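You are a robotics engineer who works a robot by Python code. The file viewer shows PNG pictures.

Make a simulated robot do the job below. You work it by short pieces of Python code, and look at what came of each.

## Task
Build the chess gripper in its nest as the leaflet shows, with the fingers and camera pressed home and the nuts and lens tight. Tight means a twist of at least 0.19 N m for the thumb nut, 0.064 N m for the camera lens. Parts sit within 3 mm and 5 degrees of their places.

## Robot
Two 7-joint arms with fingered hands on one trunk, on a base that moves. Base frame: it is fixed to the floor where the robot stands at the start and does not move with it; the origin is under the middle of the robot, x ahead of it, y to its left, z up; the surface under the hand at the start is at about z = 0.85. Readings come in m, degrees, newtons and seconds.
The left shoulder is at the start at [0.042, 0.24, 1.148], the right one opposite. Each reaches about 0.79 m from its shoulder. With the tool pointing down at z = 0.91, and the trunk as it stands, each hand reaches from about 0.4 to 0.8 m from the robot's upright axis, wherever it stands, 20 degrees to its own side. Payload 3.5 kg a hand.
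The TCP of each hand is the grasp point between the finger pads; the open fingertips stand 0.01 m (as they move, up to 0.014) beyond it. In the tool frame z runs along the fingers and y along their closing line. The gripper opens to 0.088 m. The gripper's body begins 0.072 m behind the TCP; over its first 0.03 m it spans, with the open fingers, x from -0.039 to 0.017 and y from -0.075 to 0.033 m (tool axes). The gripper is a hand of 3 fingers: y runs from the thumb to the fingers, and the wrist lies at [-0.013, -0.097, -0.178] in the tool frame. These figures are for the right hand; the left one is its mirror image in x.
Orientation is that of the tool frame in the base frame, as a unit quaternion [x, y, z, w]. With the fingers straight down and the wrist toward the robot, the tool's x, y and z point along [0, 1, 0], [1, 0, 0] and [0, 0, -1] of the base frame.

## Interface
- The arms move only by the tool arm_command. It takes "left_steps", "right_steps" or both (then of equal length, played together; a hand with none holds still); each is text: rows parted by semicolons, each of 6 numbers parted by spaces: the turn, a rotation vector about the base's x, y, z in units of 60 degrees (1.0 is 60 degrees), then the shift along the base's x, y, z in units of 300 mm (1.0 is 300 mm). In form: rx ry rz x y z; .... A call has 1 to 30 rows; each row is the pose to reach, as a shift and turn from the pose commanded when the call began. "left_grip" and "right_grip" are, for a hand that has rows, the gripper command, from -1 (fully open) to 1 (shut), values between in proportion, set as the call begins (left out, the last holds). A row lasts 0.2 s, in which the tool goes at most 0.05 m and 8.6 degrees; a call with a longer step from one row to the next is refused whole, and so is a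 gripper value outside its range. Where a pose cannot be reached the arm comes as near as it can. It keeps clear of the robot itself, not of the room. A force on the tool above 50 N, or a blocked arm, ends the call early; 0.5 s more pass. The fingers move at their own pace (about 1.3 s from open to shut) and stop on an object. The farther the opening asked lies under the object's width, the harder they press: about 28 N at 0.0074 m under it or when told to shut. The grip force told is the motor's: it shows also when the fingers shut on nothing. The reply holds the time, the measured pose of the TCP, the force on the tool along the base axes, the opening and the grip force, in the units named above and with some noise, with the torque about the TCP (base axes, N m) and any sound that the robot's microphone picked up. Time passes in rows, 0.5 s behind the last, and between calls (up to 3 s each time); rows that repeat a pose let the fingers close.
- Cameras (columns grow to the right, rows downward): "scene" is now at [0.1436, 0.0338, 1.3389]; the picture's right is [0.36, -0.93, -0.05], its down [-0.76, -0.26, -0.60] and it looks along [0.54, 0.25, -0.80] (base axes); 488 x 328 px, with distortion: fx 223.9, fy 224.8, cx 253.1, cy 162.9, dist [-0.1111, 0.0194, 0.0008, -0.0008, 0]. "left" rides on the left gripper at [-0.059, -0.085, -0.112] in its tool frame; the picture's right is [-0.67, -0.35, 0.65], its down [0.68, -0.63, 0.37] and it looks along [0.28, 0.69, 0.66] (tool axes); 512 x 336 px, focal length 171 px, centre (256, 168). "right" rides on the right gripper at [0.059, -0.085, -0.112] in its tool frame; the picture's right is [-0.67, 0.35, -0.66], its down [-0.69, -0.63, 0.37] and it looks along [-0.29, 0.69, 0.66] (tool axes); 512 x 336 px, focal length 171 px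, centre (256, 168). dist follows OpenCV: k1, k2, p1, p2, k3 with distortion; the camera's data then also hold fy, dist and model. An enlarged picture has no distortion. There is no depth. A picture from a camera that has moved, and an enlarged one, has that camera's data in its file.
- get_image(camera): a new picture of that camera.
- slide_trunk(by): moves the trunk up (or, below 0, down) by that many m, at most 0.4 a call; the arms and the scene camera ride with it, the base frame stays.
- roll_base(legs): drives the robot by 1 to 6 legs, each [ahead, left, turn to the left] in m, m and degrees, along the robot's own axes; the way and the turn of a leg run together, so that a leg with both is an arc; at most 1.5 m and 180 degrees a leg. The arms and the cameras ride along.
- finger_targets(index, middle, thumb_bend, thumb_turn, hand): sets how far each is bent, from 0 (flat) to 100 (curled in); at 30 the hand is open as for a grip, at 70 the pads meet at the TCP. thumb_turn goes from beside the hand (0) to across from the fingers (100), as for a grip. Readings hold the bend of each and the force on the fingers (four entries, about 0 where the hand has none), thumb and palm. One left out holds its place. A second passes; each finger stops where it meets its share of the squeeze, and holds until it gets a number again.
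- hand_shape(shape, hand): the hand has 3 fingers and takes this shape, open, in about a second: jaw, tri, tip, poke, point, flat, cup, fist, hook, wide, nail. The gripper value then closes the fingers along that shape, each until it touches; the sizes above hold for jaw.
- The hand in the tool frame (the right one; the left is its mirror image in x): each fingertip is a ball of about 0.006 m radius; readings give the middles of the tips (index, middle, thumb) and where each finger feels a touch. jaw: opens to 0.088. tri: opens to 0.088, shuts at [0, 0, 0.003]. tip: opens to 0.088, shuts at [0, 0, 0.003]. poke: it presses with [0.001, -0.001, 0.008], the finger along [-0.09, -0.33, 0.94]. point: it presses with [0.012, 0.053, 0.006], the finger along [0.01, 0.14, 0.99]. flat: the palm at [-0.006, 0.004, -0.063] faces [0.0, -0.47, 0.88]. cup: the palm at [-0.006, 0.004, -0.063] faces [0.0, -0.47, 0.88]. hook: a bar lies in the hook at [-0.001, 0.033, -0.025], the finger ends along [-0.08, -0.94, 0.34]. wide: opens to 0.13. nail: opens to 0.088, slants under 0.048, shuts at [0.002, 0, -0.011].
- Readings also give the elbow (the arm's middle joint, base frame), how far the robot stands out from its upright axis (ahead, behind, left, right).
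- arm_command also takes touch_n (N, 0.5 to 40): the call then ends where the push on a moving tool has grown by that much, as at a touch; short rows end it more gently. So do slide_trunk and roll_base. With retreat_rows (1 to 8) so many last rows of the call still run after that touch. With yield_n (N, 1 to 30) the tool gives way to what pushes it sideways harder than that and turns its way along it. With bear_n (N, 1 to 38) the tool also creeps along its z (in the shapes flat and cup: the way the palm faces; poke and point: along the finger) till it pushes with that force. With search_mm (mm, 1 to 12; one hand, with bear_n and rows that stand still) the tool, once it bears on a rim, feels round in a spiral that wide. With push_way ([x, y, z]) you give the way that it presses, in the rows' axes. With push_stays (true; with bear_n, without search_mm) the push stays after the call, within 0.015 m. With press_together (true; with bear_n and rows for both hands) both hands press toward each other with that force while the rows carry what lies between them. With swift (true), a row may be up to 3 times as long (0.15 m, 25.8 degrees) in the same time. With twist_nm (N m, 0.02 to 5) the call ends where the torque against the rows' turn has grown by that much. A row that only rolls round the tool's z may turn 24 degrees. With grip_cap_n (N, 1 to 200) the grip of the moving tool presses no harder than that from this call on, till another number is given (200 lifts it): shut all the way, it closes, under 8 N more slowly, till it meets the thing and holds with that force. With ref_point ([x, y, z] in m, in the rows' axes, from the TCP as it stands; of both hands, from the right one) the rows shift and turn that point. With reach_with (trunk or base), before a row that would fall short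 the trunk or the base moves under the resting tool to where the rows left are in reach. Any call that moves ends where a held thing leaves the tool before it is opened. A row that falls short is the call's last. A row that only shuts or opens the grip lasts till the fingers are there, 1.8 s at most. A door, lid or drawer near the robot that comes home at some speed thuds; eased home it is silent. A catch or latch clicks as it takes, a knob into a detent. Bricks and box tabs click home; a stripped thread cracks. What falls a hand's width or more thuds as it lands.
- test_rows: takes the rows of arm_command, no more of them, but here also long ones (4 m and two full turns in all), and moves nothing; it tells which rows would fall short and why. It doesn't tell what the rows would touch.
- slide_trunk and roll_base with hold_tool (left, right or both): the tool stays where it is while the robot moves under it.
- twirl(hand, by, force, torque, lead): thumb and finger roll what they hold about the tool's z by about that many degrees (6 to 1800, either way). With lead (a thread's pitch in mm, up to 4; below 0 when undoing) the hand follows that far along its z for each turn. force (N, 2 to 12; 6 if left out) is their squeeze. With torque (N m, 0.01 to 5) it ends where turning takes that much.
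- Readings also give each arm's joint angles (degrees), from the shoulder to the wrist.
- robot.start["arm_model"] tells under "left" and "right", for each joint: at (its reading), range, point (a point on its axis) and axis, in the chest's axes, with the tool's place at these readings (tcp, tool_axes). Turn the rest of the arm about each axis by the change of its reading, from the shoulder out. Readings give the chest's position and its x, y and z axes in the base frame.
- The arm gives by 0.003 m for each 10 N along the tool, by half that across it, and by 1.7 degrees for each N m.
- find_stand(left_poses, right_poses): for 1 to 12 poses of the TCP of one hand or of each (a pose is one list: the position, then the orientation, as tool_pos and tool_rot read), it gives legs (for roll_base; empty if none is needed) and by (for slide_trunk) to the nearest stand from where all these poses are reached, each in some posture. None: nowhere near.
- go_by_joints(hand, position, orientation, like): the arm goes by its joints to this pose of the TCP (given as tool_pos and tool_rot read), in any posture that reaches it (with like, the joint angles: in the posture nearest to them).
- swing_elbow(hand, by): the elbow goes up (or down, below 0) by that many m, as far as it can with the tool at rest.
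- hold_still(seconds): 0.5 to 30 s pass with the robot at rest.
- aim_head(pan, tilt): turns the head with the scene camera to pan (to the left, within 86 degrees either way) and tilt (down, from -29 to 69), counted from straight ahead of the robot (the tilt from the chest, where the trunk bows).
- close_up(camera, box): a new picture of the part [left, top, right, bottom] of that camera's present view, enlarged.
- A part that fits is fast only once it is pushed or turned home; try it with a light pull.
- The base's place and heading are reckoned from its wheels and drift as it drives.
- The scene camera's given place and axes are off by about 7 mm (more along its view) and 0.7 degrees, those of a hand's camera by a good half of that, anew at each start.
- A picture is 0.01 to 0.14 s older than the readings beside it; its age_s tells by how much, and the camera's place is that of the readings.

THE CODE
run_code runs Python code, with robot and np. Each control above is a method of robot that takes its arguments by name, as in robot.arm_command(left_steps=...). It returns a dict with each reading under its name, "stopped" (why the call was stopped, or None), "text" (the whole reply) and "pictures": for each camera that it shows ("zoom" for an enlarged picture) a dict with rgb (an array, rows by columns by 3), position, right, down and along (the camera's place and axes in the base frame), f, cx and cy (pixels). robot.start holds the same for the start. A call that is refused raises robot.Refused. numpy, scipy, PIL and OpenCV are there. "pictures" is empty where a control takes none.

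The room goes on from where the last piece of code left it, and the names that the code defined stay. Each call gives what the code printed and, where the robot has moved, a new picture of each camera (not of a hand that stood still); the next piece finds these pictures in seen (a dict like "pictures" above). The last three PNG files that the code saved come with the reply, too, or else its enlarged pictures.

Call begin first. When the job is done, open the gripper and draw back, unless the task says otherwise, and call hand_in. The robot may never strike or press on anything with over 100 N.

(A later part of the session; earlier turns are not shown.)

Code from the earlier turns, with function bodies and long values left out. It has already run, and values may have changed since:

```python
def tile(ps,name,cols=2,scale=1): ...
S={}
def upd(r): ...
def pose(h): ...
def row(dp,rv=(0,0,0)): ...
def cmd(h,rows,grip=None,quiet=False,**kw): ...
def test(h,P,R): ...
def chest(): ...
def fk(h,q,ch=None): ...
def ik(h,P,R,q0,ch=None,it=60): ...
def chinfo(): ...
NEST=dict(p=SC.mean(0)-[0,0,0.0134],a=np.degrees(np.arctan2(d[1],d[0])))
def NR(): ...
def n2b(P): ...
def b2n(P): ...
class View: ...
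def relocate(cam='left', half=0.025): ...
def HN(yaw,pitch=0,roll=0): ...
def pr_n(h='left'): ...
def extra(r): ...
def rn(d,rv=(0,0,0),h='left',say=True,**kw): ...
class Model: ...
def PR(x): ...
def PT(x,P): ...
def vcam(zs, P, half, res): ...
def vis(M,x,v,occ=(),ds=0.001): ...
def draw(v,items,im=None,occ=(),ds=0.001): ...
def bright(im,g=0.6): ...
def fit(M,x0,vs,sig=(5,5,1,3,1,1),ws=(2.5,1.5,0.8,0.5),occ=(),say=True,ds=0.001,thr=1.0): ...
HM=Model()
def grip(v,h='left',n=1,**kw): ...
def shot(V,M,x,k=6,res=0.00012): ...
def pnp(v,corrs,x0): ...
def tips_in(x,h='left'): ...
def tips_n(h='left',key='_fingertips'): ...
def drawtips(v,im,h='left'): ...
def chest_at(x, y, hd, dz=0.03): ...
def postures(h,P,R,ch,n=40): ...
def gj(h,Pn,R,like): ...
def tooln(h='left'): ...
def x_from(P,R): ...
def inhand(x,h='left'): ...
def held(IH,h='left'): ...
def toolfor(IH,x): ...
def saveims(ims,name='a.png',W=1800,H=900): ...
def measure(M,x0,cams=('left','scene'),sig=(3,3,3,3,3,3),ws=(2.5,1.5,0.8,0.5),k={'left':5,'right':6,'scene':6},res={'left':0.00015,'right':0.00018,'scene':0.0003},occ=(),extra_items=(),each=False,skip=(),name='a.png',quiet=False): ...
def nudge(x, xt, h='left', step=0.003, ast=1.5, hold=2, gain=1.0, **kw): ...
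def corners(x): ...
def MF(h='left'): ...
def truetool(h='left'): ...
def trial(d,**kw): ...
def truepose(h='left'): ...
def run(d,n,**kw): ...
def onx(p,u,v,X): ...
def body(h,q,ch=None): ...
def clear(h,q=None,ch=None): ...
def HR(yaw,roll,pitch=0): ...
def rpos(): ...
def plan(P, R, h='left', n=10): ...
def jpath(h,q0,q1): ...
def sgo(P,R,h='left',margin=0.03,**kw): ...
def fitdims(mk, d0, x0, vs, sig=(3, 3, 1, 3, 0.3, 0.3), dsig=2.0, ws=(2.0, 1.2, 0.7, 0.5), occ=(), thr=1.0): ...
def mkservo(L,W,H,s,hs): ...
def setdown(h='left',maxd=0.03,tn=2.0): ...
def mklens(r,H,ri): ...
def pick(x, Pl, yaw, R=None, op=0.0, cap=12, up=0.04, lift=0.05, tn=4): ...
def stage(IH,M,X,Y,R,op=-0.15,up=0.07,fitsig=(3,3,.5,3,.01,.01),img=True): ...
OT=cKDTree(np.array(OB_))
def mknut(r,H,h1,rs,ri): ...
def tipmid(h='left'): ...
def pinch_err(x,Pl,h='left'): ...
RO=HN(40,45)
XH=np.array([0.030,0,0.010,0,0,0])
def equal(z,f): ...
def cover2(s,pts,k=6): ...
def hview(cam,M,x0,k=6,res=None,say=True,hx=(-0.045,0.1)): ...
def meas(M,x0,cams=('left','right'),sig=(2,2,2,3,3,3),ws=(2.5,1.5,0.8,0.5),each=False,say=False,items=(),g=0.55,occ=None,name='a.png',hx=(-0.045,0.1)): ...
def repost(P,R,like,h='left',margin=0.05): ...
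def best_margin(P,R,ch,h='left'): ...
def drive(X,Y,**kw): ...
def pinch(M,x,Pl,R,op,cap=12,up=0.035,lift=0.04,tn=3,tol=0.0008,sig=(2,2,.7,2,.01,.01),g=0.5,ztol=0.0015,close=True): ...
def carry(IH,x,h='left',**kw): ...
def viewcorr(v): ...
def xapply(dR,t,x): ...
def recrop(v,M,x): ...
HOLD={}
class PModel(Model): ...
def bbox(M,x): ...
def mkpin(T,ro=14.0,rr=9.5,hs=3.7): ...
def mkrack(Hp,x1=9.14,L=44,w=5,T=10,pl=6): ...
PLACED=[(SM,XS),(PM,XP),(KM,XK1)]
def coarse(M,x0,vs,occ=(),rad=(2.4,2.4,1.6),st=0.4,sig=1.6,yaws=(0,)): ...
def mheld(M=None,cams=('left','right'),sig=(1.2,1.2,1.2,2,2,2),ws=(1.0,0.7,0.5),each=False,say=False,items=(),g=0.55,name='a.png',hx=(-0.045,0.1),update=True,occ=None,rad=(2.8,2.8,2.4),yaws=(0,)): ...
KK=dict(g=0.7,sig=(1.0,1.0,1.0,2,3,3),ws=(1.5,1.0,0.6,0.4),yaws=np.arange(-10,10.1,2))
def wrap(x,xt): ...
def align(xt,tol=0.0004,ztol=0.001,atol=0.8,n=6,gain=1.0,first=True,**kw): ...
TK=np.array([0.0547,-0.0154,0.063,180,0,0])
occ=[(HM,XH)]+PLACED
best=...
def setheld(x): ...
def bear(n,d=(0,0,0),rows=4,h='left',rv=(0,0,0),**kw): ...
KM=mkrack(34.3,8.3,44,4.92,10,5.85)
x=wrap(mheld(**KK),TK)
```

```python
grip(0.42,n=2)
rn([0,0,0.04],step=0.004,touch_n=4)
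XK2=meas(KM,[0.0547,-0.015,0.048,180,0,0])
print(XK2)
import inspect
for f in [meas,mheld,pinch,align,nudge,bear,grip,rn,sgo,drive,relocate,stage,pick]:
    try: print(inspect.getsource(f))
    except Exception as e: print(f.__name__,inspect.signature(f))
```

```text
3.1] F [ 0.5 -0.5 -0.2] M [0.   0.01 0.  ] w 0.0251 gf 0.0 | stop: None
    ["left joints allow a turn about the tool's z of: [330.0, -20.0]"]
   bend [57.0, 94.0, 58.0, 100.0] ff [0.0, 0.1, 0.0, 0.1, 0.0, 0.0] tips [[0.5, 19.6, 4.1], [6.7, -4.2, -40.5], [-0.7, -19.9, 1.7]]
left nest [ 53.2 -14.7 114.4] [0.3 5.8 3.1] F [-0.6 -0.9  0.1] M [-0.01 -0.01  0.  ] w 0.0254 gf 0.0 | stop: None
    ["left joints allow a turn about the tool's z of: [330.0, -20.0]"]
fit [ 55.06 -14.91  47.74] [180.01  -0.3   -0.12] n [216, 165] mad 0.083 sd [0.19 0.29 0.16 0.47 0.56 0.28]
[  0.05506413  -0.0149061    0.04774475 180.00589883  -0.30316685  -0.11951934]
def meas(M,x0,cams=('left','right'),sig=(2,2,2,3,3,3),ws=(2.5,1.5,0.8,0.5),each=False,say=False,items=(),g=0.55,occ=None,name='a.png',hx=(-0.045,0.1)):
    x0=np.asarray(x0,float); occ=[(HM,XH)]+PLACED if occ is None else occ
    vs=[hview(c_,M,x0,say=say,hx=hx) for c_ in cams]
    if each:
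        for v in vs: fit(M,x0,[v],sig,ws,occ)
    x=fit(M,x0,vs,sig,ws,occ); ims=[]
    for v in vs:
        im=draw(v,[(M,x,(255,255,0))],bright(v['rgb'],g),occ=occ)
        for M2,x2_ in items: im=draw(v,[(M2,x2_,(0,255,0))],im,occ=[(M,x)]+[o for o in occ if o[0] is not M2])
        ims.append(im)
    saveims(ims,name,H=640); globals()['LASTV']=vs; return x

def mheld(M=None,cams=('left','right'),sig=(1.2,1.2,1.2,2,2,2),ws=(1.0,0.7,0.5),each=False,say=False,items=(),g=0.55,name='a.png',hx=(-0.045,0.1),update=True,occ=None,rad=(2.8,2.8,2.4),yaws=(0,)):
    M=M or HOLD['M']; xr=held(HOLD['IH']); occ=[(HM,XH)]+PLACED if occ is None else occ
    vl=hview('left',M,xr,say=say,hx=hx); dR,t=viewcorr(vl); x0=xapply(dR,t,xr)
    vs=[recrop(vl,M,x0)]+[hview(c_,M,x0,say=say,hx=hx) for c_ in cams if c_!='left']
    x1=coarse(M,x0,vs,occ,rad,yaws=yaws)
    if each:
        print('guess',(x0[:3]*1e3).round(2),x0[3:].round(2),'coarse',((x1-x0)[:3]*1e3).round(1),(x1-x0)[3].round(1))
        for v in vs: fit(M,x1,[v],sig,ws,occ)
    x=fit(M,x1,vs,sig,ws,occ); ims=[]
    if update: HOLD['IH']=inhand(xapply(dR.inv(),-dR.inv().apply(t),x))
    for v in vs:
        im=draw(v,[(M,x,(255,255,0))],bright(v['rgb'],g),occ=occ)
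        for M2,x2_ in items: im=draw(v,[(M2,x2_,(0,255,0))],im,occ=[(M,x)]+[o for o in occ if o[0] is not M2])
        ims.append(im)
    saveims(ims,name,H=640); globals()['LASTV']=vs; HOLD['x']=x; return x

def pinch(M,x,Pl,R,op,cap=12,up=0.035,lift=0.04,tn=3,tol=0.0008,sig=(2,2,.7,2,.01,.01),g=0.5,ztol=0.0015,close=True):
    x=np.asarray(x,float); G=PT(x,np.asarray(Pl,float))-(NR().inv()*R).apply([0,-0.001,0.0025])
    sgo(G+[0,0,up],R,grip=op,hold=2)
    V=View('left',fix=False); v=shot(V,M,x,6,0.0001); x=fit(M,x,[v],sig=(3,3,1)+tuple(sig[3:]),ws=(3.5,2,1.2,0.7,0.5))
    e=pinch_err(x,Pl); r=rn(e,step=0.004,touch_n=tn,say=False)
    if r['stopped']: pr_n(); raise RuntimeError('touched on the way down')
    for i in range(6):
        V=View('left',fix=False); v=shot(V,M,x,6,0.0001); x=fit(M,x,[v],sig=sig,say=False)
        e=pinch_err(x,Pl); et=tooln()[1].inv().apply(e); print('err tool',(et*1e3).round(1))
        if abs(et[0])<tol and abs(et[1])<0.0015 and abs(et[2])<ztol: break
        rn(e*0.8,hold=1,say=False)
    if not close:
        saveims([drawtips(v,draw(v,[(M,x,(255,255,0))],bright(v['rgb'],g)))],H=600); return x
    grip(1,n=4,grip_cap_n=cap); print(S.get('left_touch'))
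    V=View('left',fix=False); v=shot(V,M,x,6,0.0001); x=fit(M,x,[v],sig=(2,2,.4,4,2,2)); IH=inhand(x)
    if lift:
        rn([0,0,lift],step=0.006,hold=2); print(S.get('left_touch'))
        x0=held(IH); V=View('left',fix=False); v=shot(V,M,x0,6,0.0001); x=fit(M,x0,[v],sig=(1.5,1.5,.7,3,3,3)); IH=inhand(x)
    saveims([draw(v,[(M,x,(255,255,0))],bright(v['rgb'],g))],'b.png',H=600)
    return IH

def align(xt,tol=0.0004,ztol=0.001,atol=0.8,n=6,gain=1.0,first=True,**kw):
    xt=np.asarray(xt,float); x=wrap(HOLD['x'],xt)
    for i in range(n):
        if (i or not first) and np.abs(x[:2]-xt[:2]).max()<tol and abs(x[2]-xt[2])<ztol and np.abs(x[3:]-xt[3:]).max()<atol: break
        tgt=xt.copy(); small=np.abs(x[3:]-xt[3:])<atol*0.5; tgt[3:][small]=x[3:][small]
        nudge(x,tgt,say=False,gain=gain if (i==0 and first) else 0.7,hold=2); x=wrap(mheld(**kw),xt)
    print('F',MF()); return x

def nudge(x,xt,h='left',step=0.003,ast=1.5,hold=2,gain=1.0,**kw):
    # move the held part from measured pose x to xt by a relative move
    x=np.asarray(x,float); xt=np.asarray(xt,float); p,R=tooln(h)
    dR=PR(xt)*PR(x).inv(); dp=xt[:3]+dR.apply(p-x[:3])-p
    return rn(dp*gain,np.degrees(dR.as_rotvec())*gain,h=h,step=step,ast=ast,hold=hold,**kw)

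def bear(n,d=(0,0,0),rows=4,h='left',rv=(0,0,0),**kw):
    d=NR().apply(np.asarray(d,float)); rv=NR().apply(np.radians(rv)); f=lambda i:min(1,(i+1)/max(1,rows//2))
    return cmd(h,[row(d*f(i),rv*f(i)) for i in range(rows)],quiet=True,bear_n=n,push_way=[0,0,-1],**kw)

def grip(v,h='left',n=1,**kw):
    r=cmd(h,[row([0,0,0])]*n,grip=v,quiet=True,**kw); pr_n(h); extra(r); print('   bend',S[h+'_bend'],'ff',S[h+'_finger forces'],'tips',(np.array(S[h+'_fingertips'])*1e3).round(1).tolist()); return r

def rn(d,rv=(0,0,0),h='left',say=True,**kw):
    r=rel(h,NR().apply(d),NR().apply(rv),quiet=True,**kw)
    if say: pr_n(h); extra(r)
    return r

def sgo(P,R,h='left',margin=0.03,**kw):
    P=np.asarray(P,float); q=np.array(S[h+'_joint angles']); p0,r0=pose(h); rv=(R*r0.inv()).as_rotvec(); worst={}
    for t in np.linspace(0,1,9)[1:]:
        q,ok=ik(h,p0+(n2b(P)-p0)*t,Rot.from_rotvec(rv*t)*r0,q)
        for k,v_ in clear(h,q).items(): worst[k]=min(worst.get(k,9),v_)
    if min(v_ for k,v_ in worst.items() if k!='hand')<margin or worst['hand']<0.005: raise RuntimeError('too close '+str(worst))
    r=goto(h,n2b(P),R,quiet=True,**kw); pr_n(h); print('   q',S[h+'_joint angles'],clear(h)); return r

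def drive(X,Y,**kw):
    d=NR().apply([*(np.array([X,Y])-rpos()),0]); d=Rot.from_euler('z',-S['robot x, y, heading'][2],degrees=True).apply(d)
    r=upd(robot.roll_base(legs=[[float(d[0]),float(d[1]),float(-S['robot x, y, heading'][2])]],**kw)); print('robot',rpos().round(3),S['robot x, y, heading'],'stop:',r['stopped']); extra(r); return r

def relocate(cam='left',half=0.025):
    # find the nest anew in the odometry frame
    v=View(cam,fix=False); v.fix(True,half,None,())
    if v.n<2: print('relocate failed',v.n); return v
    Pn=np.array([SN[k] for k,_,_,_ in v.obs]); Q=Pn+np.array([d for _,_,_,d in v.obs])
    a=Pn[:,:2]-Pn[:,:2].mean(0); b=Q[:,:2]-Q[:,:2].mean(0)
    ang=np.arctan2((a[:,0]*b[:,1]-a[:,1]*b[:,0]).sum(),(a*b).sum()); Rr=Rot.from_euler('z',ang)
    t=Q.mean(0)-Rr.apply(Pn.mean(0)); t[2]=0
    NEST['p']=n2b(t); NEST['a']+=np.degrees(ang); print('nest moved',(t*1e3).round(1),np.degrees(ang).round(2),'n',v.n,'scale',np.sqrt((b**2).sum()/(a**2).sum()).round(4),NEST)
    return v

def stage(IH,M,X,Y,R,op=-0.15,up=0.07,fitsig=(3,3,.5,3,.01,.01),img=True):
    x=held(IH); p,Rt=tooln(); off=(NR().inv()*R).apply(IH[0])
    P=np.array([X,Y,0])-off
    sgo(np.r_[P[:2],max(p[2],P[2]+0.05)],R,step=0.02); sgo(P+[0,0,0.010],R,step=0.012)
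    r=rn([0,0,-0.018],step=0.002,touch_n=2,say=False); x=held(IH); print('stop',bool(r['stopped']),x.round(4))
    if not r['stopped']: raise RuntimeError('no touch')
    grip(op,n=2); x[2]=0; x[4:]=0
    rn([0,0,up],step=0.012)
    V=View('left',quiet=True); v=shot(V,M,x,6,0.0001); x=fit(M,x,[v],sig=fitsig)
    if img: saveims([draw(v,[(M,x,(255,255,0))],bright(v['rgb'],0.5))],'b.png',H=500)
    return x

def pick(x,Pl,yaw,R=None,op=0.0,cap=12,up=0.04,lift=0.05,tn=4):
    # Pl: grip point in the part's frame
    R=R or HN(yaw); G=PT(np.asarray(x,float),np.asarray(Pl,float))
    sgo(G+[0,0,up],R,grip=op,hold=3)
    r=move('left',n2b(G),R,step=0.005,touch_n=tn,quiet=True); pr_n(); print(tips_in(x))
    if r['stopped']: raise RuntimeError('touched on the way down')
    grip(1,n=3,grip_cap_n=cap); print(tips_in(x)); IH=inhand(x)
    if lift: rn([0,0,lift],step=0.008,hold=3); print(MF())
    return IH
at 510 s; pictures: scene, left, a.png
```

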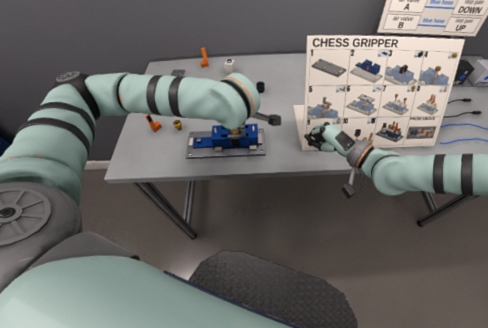

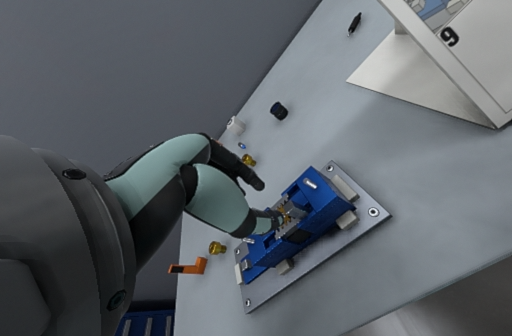

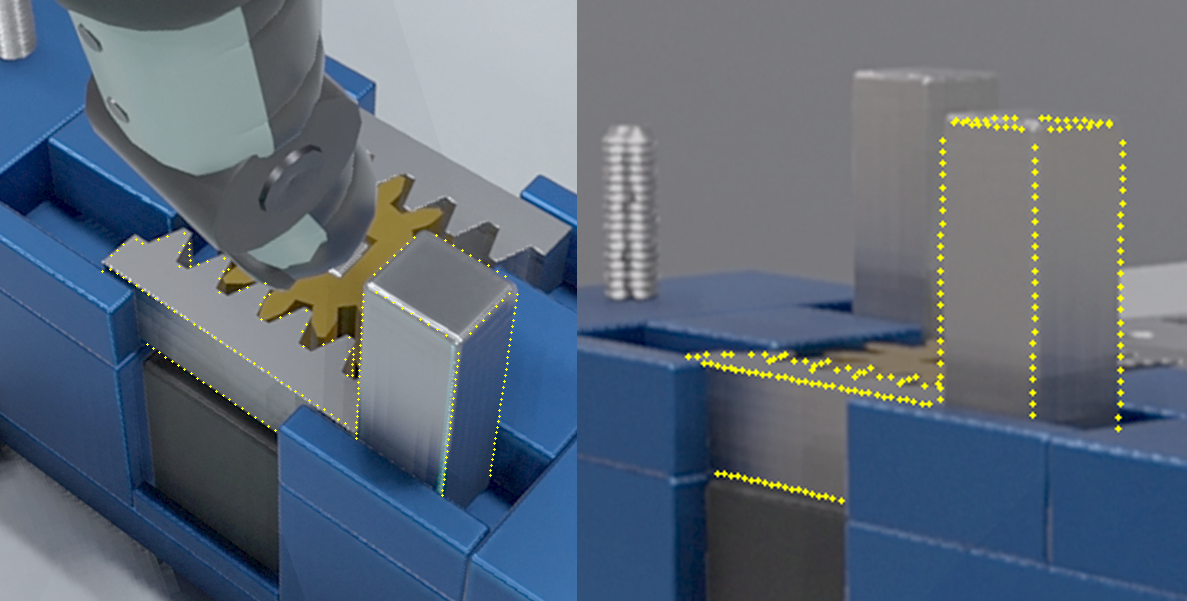

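```python
PLACED.append((KM,XK2))
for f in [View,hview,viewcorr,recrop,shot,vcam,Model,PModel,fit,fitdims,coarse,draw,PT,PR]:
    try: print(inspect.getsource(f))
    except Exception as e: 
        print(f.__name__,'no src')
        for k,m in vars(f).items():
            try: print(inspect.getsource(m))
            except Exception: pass
import os; print(os.getcwd(), os.listdir('.'))
```

```text
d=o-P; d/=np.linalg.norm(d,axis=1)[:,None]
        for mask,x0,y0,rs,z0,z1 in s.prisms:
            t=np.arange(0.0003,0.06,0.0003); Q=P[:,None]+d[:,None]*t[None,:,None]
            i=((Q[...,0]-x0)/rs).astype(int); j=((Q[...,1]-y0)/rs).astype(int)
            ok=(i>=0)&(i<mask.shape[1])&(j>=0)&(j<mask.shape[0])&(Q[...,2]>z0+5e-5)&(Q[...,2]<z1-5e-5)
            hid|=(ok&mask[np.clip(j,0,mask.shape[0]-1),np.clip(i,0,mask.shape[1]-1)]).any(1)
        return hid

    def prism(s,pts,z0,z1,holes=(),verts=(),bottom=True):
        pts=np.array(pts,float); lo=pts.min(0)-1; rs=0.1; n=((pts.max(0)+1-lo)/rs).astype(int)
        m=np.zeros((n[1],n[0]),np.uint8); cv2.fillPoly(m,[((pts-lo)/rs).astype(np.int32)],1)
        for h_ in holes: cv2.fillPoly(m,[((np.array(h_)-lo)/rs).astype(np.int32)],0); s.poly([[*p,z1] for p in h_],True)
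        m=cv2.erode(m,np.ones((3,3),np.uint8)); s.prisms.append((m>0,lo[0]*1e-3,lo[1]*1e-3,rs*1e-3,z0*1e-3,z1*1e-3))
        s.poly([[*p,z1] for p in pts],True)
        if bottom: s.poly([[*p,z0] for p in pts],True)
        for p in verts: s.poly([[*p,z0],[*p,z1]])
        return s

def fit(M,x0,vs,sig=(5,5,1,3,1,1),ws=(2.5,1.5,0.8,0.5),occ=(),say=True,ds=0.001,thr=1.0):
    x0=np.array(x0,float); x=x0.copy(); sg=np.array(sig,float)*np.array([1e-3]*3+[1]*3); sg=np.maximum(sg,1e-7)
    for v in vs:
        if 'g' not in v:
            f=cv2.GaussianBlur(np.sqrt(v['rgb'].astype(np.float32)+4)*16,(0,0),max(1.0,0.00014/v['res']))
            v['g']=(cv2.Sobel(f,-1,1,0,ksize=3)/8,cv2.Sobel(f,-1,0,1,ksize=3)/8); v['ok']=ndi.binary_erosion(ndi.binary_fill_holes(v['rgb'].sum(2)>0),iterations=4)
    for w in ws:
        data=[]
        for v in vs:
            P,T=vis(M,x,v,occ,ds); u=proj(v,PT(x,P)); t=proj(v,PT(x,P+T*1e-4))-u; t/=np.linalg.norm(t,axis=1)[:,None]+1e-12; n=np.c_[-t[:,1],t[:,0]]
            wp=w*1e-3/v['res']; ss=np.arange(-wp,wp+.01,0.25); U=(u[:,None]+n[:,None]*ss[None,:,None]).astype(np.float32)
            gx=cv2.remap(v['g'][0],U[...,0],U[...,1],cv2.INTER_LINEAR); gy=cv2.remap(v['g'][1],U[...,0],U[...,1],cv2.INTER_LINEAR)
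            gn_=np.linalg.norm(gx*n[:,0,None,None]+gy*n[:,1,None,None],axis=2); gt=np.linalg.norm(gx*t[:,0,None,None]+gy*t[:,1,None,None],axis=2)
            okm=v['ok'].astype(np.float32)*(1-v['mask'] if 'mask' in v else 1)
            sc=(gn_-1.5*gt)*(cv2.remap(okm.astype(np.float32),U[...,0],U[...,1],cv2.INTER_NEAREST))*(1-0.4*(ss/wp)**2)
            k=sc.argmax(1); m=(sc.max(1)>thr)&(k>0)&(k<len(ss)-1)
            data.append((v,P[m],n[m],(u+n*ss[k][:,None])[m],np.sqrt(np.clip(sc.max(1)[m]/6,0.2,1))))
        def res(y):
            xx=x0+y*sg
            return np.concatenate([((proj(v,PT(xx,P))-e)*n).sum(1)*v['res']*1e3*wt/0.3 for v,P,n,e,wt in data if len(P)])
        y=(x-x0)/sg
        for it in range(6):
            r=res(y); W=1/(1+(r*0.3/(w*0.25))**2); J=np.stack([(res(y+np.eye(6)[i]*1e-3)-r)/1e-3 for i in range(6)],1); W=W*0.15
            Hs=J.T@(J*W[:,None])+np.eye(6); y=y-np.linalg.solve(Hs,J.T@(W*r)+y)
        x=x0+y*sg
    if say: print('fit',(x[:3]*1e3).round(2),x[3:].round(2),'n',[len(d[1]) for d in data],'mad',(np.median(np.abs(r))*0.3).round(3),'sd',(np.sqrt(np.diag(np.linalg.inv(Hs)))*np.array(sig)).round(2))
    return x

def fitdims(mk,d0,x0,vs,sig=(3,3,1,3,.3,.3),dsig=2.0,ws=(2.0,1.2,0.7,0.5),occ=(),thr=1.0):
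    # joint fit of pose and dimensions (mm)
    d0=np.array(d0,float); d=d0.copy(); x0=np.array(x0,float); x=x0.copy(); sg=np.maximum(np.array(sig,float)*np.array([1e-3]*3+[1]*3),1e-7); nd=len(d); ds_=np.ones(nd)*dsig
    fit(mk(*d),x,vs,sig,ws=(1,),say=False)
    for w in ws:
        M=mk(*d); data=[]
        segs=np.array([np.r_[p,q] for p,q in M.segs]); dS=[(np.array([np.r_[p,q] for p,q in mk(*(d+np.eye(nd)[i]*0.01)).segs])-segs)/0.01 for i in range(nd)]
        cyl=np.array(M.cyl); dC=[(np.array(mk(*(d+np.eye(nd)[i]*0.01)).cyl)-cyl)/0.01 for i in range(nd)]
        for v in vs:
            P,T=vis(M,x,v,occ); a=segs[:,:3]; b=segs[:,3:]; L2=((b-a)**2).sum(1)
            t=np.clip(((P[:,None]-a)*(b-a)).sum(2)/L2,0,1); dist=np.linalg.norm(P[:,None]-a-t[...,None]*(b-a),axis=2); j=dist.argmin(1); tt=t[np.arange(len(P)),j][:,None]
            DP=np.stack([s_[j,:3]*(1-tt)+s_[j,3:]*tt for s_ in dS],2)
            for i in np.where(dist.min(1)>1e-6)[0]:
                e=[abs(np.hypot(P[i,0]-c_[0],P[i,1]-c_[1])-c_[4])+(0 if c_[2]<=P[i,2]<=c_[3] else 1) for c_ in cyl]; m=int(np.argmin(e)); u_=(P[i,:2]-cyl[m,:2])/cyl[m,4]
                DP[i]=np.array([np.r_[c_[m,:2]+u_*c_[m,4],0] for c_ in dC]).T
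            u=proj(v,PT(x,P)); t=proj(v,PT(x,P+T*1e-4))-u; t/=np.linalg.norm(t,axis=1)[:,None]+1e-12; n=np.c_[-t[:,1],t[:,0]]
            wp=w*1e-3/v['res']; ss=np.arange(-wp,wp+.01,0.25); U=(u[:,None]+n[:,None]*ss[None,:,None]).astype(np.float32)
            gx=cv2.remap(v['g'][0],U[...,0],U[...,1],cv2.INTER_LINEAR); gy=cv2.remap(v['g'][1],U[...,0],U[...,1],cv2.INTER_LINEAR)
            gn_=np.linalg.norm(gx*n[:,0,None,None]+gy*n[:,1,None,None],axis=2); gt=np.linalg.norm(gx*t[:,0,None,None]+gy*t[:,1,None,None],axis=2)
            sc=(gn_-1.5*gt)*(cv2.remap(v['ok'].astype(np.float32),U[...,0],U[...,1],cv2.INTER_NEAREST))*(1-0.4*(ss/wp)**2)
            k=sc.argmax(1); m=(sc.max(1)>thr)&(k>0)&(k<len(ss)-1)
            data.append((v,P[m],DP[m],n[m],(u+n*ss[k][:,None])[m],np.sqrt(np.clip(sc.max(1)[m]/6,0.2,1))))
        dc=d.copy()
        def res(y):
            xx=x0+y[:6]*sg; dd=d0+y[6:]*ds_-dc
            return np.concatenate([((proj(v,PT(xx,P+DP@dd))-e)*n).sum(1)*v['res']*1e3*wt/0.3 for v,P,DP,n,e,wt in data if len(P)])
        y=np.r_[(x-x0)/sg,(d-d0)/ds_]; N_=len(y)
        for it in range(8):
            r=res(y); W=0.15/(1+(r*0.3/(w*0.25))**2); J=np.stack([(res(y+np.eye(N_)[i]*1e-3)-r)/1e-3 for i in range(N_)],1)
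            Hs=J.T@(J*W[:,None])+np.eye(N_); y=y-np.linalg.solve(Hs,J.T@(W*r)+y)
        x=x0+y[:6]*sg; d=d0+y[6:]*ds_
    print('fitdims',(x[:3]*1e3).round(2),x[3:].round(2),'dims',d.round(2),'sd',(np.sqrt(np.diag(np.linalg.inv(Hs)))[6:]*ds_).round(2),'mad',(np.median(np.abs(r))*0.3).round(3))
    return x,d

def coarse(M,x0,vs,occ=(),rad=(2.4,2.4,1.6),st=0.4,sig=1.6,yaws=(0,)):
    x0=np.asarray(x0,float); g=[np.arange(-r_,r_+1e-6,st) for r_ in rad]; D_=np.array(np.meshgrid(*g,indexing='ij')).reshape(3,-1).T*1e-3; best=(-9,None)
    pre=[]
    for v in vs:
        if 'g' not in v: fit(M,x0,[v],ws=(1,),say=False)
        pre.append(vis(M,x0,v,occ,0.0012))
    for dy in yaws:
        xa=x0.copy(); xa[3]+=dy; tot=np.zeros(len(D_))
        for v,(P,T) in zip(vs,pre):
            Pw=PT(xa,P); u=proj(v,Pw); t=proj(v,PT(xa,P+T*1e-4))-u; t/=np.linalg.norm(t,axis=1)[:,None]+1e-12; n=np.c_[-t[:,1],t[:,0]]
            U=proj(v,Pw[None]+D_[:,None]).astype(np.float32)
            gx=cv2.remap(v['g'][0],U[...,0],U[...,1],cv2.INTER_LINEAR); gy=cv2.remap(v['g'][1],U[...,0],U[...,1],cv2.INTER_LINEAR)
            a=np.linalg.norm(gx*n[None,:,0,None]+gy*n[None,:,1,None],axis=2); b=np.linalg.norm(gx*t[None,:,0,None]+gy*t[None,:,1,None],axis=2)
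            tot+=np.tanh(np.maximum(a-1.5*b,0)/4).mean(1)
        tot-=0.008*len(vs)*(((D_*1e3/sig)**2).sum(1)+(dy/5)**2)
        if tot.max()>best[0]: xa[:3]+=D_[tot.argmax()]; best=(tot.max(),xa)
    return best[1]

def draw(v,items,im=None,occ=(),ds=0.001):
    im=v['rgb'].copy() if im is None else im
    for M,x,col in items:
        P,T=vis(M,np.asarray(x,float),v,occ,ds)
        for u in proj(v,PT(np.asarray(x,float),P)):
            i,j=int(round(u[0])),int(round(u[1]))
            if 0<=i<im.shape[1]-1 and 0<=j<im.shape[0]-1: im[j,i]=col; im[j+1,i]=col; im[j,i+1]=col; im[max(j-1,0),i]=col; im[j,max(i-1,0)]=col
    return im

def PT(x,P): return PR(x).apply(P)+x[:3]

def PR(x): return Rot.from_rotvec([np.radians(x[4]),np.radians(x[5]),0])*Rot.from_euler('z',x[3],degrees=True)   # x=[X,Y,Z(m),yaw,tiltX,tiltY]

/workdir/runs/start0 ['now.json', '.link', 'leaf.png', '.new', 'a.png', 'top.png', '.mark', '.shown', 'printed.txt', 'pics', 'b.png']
at 510 s; pictures: none, as the robot has not moved
```

View /workdir/runs/start0/leaf.png

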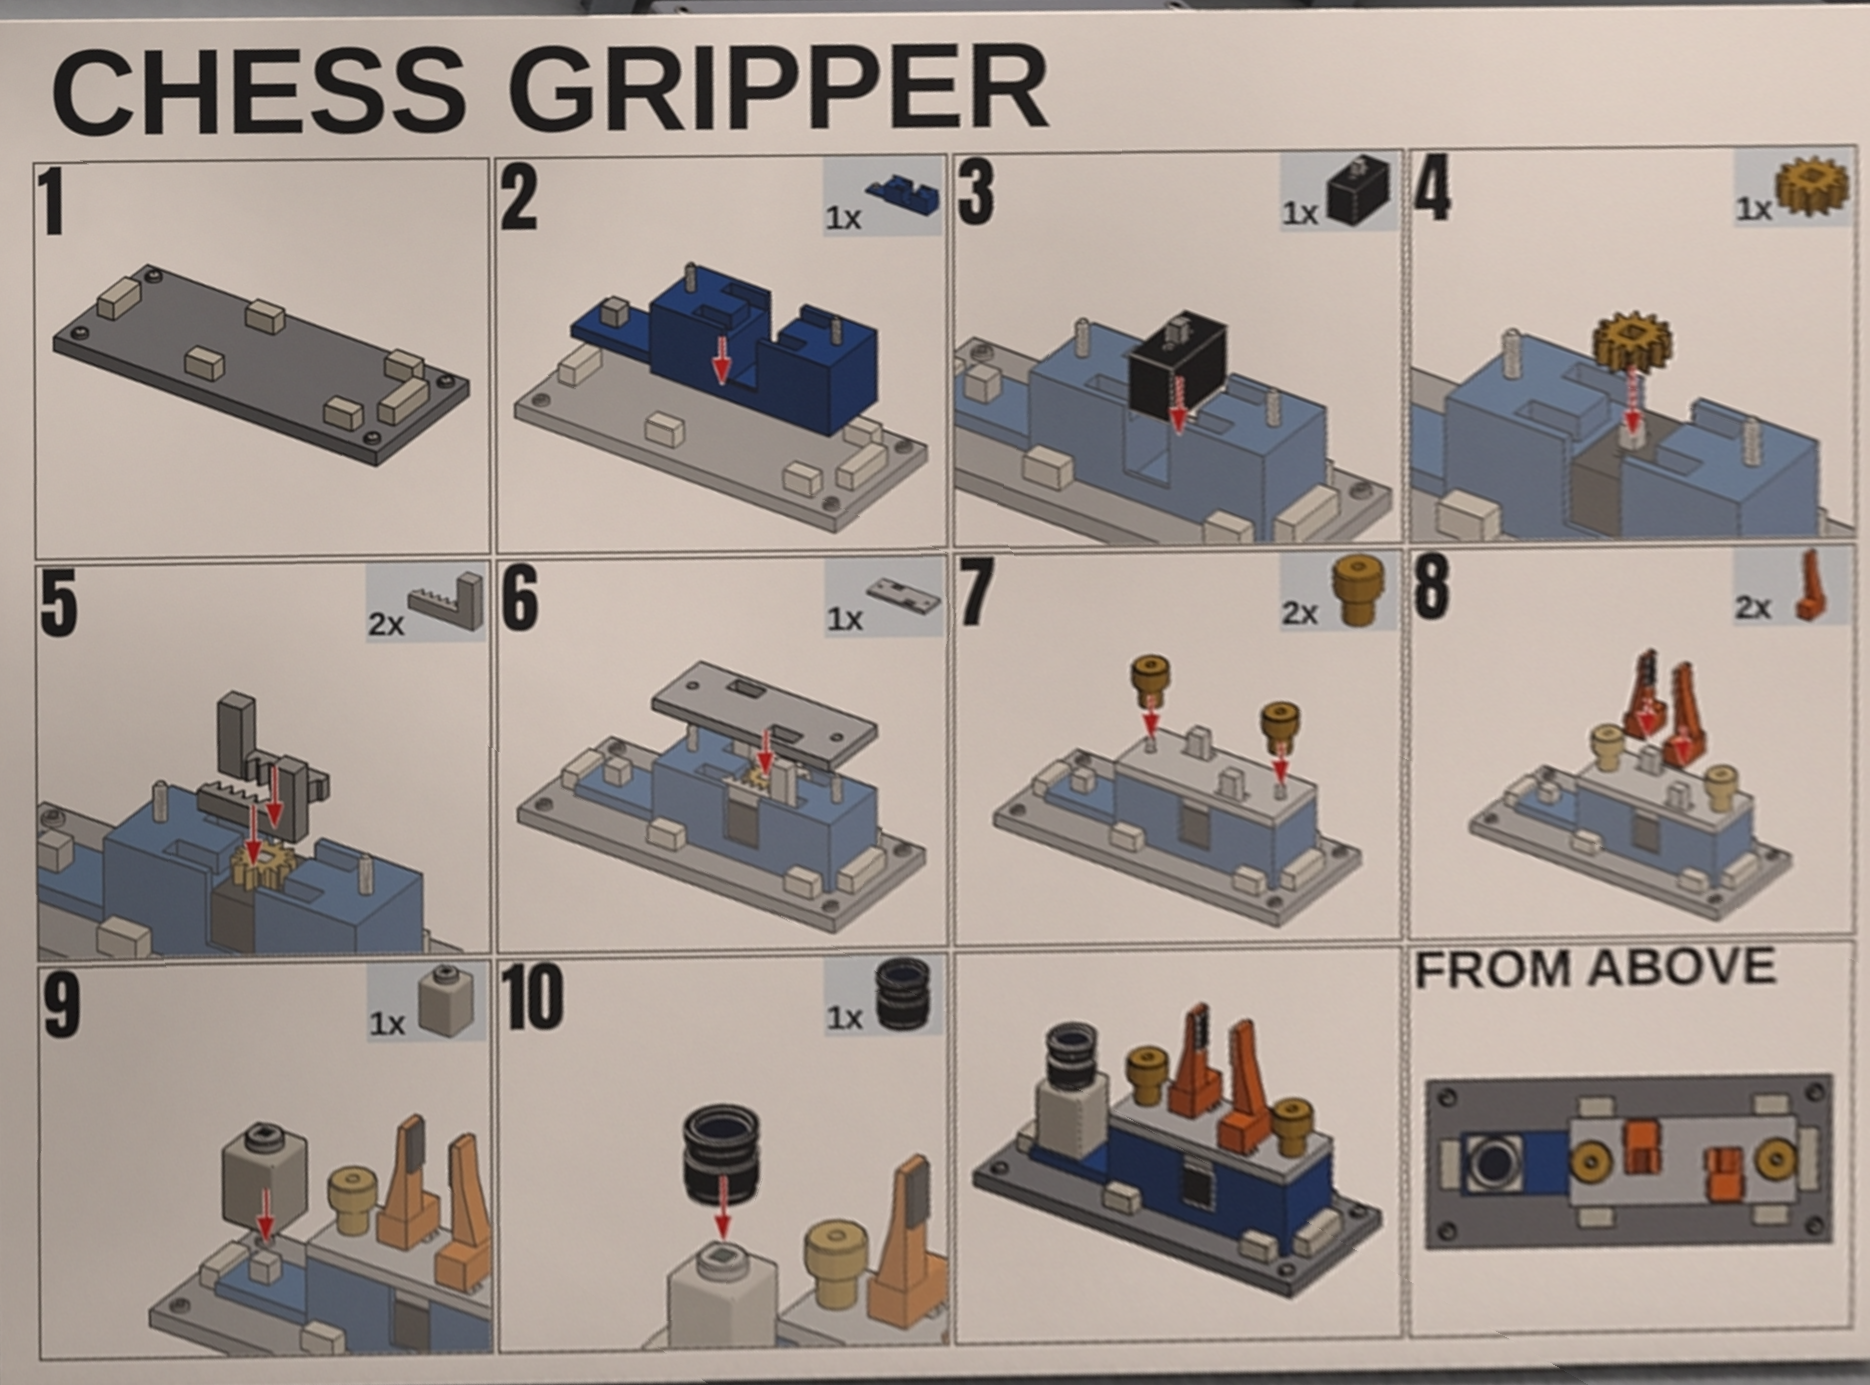

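```python
sgo([0.03,0.0,0.19],HN(0),step=0.02)
chinfo(); print(rpos(), NEST)
def stand_ch(X,Y,dz=0.045):
    p=n2b([X,Y,0]); return chest_at(p[0],p[1],0,dz)
for X in (-0.2,-0.12,-0.035,0.06):
    for Y in (-0.325,-0.40):
        ch=stand_ch(X,Y)
        print(X,Y,'cover',[best_margin([-0.223,0.327,0.01],HN(y),ch) for y in(-100,80)],'fA',[best_margin([-0.108,0.413,0.03],HN(y),ch) for y in(-90,-60,-30,0,30)],'cam',[best_margin([0.003,0.363,0.03],HN(y),ch) for y in(-110,-20)])
print(S['right_joint angles']); pr_n('right')
```

```text
left nest [ 31.    0.5 190.7] [-0.3 -0.3  0.2] F [ 0.8 -0.6  0.2] M [-0.03 -0.01  0.  ] w 0.0254 gf 0.1 | stop: None
   q [70.4, 67.3, -54.3, 125.5, 95.4, -120.0, 130.6] {'upper': 0.285, 'fore': 0.256, 'wrist': 0.218, 'hand': 0.176, 'cam': 0.218}
chest [-0.2007 -0.0757  1.1922] bow 5.6 [-0.27, 0.184] [-0.2044, -0.0778, -0.2] [0.513, 0.255, 0.524, 0.443]
[ 0.06167268 -0.52224402] {'p': array([0.25845399, 0.17181675, 0.8502    ]), 'a': np.float64(-68.39701719360501)}
-0.2 -0.325 cover [38, 20] fA [-1, -1, 22, 15, -1] cam [-1, -1]
-0.2 -0.4 cover [-1, -1] fA [-1, -1, -1, -1, -1] cam [-1, -1]
-0.12 -0.325 cover [42, 28] fA [-1, -1, 46, 48, 28] cam [-1, 48]
-0.12 -0.4 cover [-1, -1] fA [-1, -1, -1, -1, -1] cam [-1, -1]
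-0.035 -0.325 cover [37, 28] fA [-1, 30, 55, 60, 51] cam [-1, 63]
-0.035 -0.4 cover [-1, 13] fA [-1, -1, -1, -1, -1] cam [-1, 22]
0.06 -0.325 cover [-1, 26] fA [-1, 28, 56, 65, 60] cam [-1, 67]
0.06 -0.4 cover [-1, 29] fA [-1, -1, -1, -1, -1] cam [-1, 44]
[84.4, 47.5, -109.9, 104.1, 98.1, 39.6, -34.0]
right nest [225.9 -60.8  89.5] [39.7 44.9  0.1] F [ 0.  -0.2 -0.5] M [-0.01  0.    0.  ] w 0.0805 gf 0.0 | stop: None
at 511 s; pictures: scene, left
```

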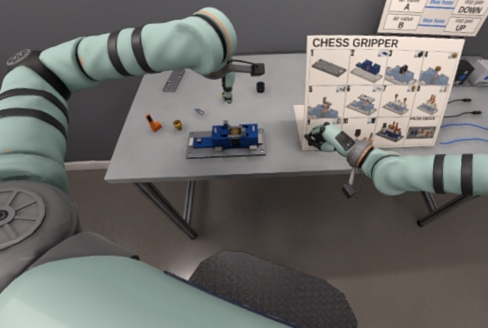

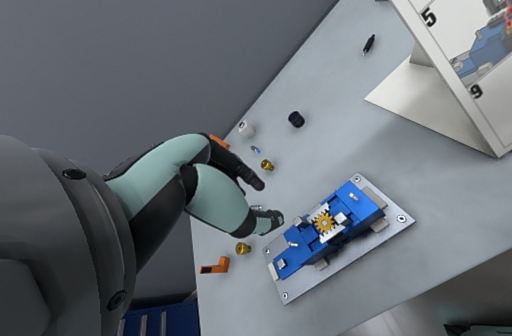

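```python
chA=stand_ch(-0.035,-0.325); chB=chest()
for P in ([0.27,-0.2,0.25],[0.3,-0.22,0.3],[0.28,-0.18,0.3],[0.32,-0.25,0.2],[0.33,-0.25,0.3]):
    q=np.array(S['right_joint angles']); p0=b2n(pose('right')[0])
    for t in np.linspace(0,1,9)[1:]: q,ok=ik('right',n2b(p0+(np.array(P)-p0)*t),RO,q)
    print(P,ok,q.round(0),test('right',n2b(P),RO)[:90],clear('right',q,chA), b2n(fk('right',q,chA)[2][3]).round(2))
print(OT.data.min(0),OT.data.max(0),len(OT.data))
```

```text
[0.27, -0.2, 0.25] False [ 128.   75. -144.  141.   95.   46.  -27.] every row is in reach
right fingertips at the last pose, as now bent (base frame): [[0.15, {'upper': 0.311, 'fore': 0.184, 'wrist': 0.143, 'hand': 0.116, 'cam': 0.203} [ 0.46 -0.28  0.51]
[0.3, -0.22, 0.3] False [ 139.   94. -144.  141.   74.   24.    9.] every row is in reach
right fingertips at the last pose, as now bent (base frame): [[0.142 {'upper': 0.314, 'fore': 0.227, 'wrist': 0.182, 'hand': 0.157, 'cam': 0.243} [ 0.48 -0.38  0.5 ]
[0.28, -0.18, 0.3] True [ 111.   89. -110.  140.  113.   18.  -25.] every row is in reach
right fingertips at the last pose, as now bent (base frame): [[0.172 {'upper': 0.306, 'fore': 0.197, 'wrist': 0.155, 'hand': 0.127, 'cam': 0.215} [ 0.49 -0.33  0.47]
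[0.32, -0.25, 0.2] False [ 113.   92. -144.  141.   70.   40.  -18.] every row is in reach
right fingertips at the last pose, as now bent (base frame): [[0.122 {'upper': 0.307, 'fore': 0.199, 'wrist': 0.162, 'hand': 0.133, 'cam': 0.197} [ 0.49 -0.35  0.46]
[0.33, -0.25, 0.3] False [ 158.  109. -144.  141.   36.   19.   43.] every row is in reach
right fingertips at the last pose, as now bent (base frame): [[0.125 {'upper': 0.318, 'fore': 0.285, 'wrist': 0.25, 'hand': 0.242, 'cam': 0.299} [ 0.48 -0.44  0.46]
[-0.3       -0.0391884  0.       ] [0.88  0.475 0.68 ] 4313
at 511 s; pictures: scene
```

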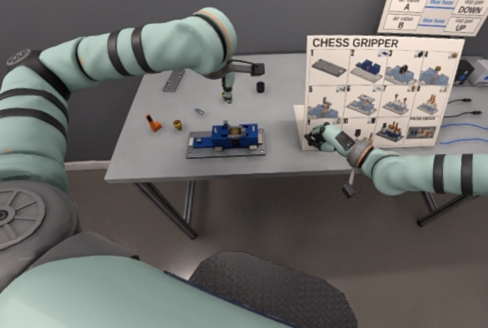

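```python
PO2=[0.28,-0.175,0.29]
sgo([0.24,-0.09,0.15],RO,h='right',step=0.03,margin=0.02)
sgo(PO2,RO,h='right',step=0.03)
sgo([0.03,-0.02,0.21],HN(-20),step=0.03)
drive(-0.035,-0.45)
print(clear('right'),clear('left'))
drive(-0.035,-0.33)
print(clear('right'),clear('left')); pr_n(); pr_n('right')
```

```text
right nest [239.5 -90.7 150.6] [39.7 44.9  0.1] F [0.1 0.6 0.4] M [-0.01  0.03  0.03] w 0.0805 gf 0.0 | stop: None
   q [91.3, 58.0, -110.2, 117.2, 105.3, 37.0, -37.7] {'upper': 0.299, 'fore': 0.153, 'wrist': 0.149, 'hand': 0.142, 'cam': 0.151}
right nest [ 281.3 -173.6  290.3] [39.9 44.8  0.1] F [-0.2  0.4 -0.2] M [-0.01 -0.04  0.01] w 0.0805 gf 0.1 | stop: None
   q [107.3, 87.0, -109.2, 138.5, 110.0, 19.7, -24.6] {'upper': 0.309, 'fore': 0.291, 'wrist': 0.287, 'hand': 0.282, 'cam': 0.289}
left nest [ 29.  -20.  210.6] [-20.1   0.4  -0.1] F [-0.3  0.8  0.2] M [-0.   -0.01  0.  ] w 0.0254 gf 0.0 | stop: None
   q [63.1, 72.3, -44.5, 130.1, 91.5, -105.0, 103.6] {'upper': 0.286, 'fore': 0.286, 'wrist': 0.247, 'hand': 0.184, 'cam': 0.272}
robot [-0.037 -0.447] [-0.1709, 0.0417, 0.2] stop: None
{'upper': 0.31, 'fore': 0.291, 'wrist': 0.25, 'hand': 0.223, 'cam': 0.289} {'upper': 0.285, 'fore': 0.285, 'wrist': 0.283, 'hand': 0.244, 'cam': 0.296}
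robot [-0.034 -0.33 ] [-0.0612, 0.0814, -0.0] stop: None
{'upper': 0.31, 'fore': 0.193, 'wrist': 0.152, 'hand': 0.123, 'cam': 0.212} {'upper': 0.286, 'fore': 0.286, 'wrist': 0.275, 'hand': 0.244, 'cam': 0.25}
left nest [-66.8 170.6 210.4] [-20.    0.3  -0.2] F [ 0.  -0.2  0.4] M [-0.01 -0.02  0.04] w 0.0254 gf 0.1 | stop: None
right nest [184.5  15.4 290.4] [40.1 45.  -0.1] F [ 0.1 -0.  -0.4] M [-0.02 -0.    0.  ] w 0.0805 gf 0.1 | stop: None
at 519 s; pictures: scene, right, left
```

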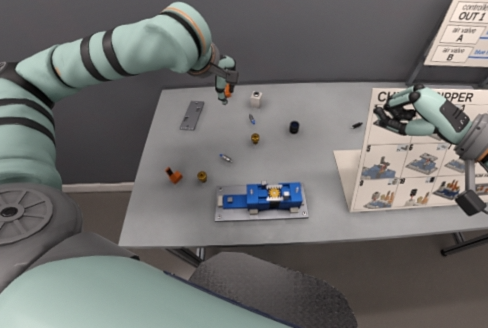

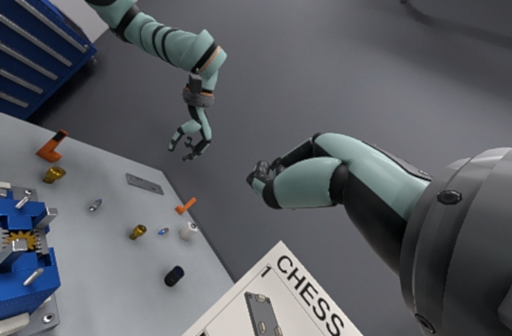

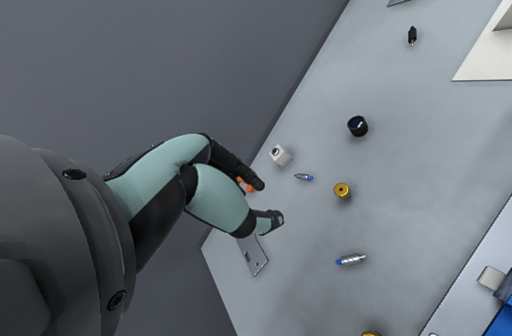

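```python
relocate('scene',half=0.02)
sgo([0.0,0.08,0.16],HN(-20),step=0.03,hold=2)
relocate(half=0.02)
V=View('scene')
ims=[]
for P in ([0.003,0.363,0.02],[-0.108,0.413,0.035],[-0.238,0.084,0.035]):
    Z=V.cover(np.array(P)+np.array([[x,y,z] for x in(-.03,.03) for y in(-.03,.03) for z in(-.035,.04)]),6)
    ims.append(bright(vcam(Z,np.array(P),0.045,0.00015)['rgb'],0.8))
saveims(ims)
```

```text
nest moved [0.4 2.5 0. ] -0.11 n 3 scale 1.0004 {'p': array([0.26089693, 0.17238474, 0.8502    ]), 'a': np.float64(-68.50230060431267)}
left nest [ -0.5  81.  159.2] [-19.9   0.4  -0.1] F [ 0.4 -0.8 -0.6] M [ 0.02  0.   -0.01] w 0.0254 gf 0.0 | stop: None
   q [70.7, 55.9, -61.9, 138.4, 88.8, -121.7, 134.6] {'upper': 0.259, 'fore': 0.246, 'wrist': 0.216, 'hand': 0.185, 'cam': 0.211}
nest moved [ 0.6 -0.2  0. ] -0.07 n 3 scale 0.9972 {'p': array([0.26093521, 0.17170272, 0.8502    ]), 'a': np.float64(-68.56891843047205)}
scene screws [(0, [-0.6, 0.4]), (2, [-0.6, 0.9]), (3, [-0.9, 0.5])] corr [ 1.3 -1.  -0.4] [ 0.04 -0.05  0.09] res px 0.36
at 521 s; pictures: scene, left, a.png
```

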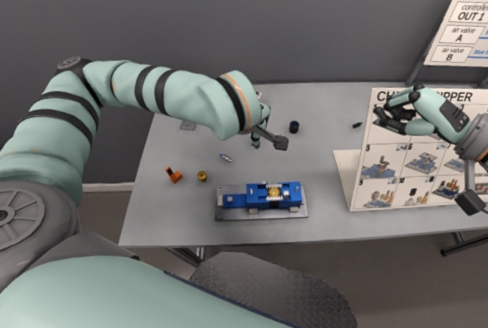

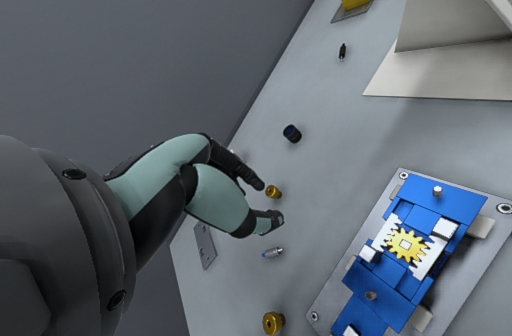

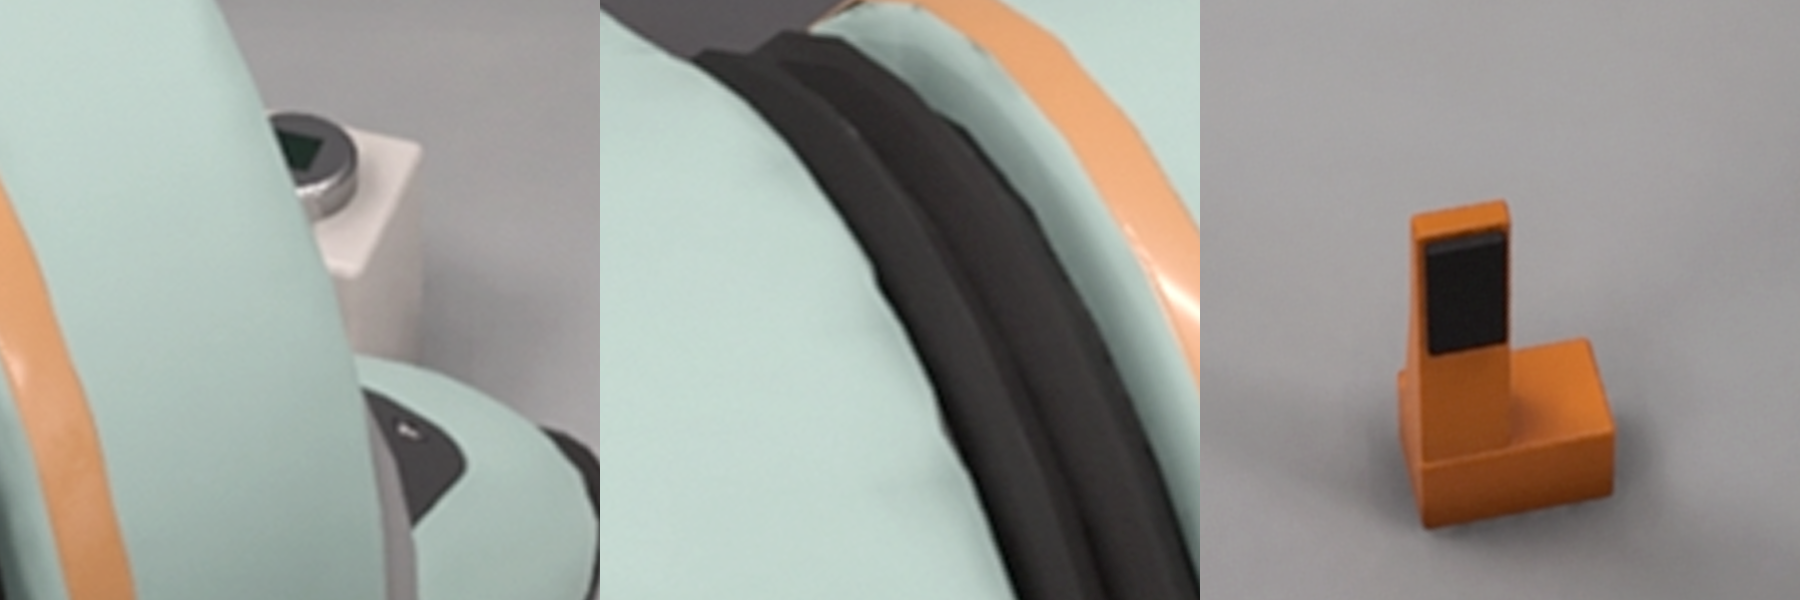

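```python
upd(robot.hand_shape(shape='jaw',hand='left'))
def grab(V,P,half=0.045,res=0.00012,zr=0.04):
    P=np.array(P,float); Z=V.cover(P+np.array([[x,y,z] for x in(-half*.7,half*.7) for y in(-half*.7,half*.7) for z in(-zr,zr)]),6)
    v=vcam(Z,P,half,res); v['Z']=Z; return v
sgo([-0.04,0.34,0.14],HN(-20),step=0.03,hold=2)
V=View('left',fix=False); c1=grab(V,[0.003,0.363,0.022],0.04); a1=grab(V,[-0.108,0.413,0.035])
sgo([-0.13,0.36,0.13],HN(-50),step=0.03,hold=2)
V=View('left',fix=False); c2=grab(V,[0.003,0.363,0.022],0.04); a2=grab(V,[-0.108,0.413,0.035]); k2=grab(V,[-0.223,0.327,0.0],0.08,0.0002)
tile([bright(v['rgb'],0.8) for v in (c1,c2,a1,a2)],'a.png')
```

```text
left nest [-38.4 340.2 141.2] [-20.   -0.4   0.1] F [-0.2  0.3 -0.3] M [-0.   -0.01 -0.04] w 0.0867 gf 0.1 | stop: None
   q [64.0, 54.0, -47.8, 85.3, 75.6, -83.2, 67.7] {'upper': 0.233, 'fore': 0.165, 'wrist': 0.134, 'hand': 0.088, 'cam': 0.193}
left nest [-132.   360.1  130.2] [-50.1   0.   -0.2] F [0.  0.6 0. ] M [ 0.02  0.   -0.01] w 0.0867 gf 0.0 | stop: None
   q [54.7, 61.7, -37.1, 74.1, 101.2, -70.9, 6.5] {'upper': 0.227, 'fore': 0.112, 'wrist': 0.092, 'hand': 0.074, 'cam': 0.164}
at 527 s; pictures: scene, left, a.png
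```

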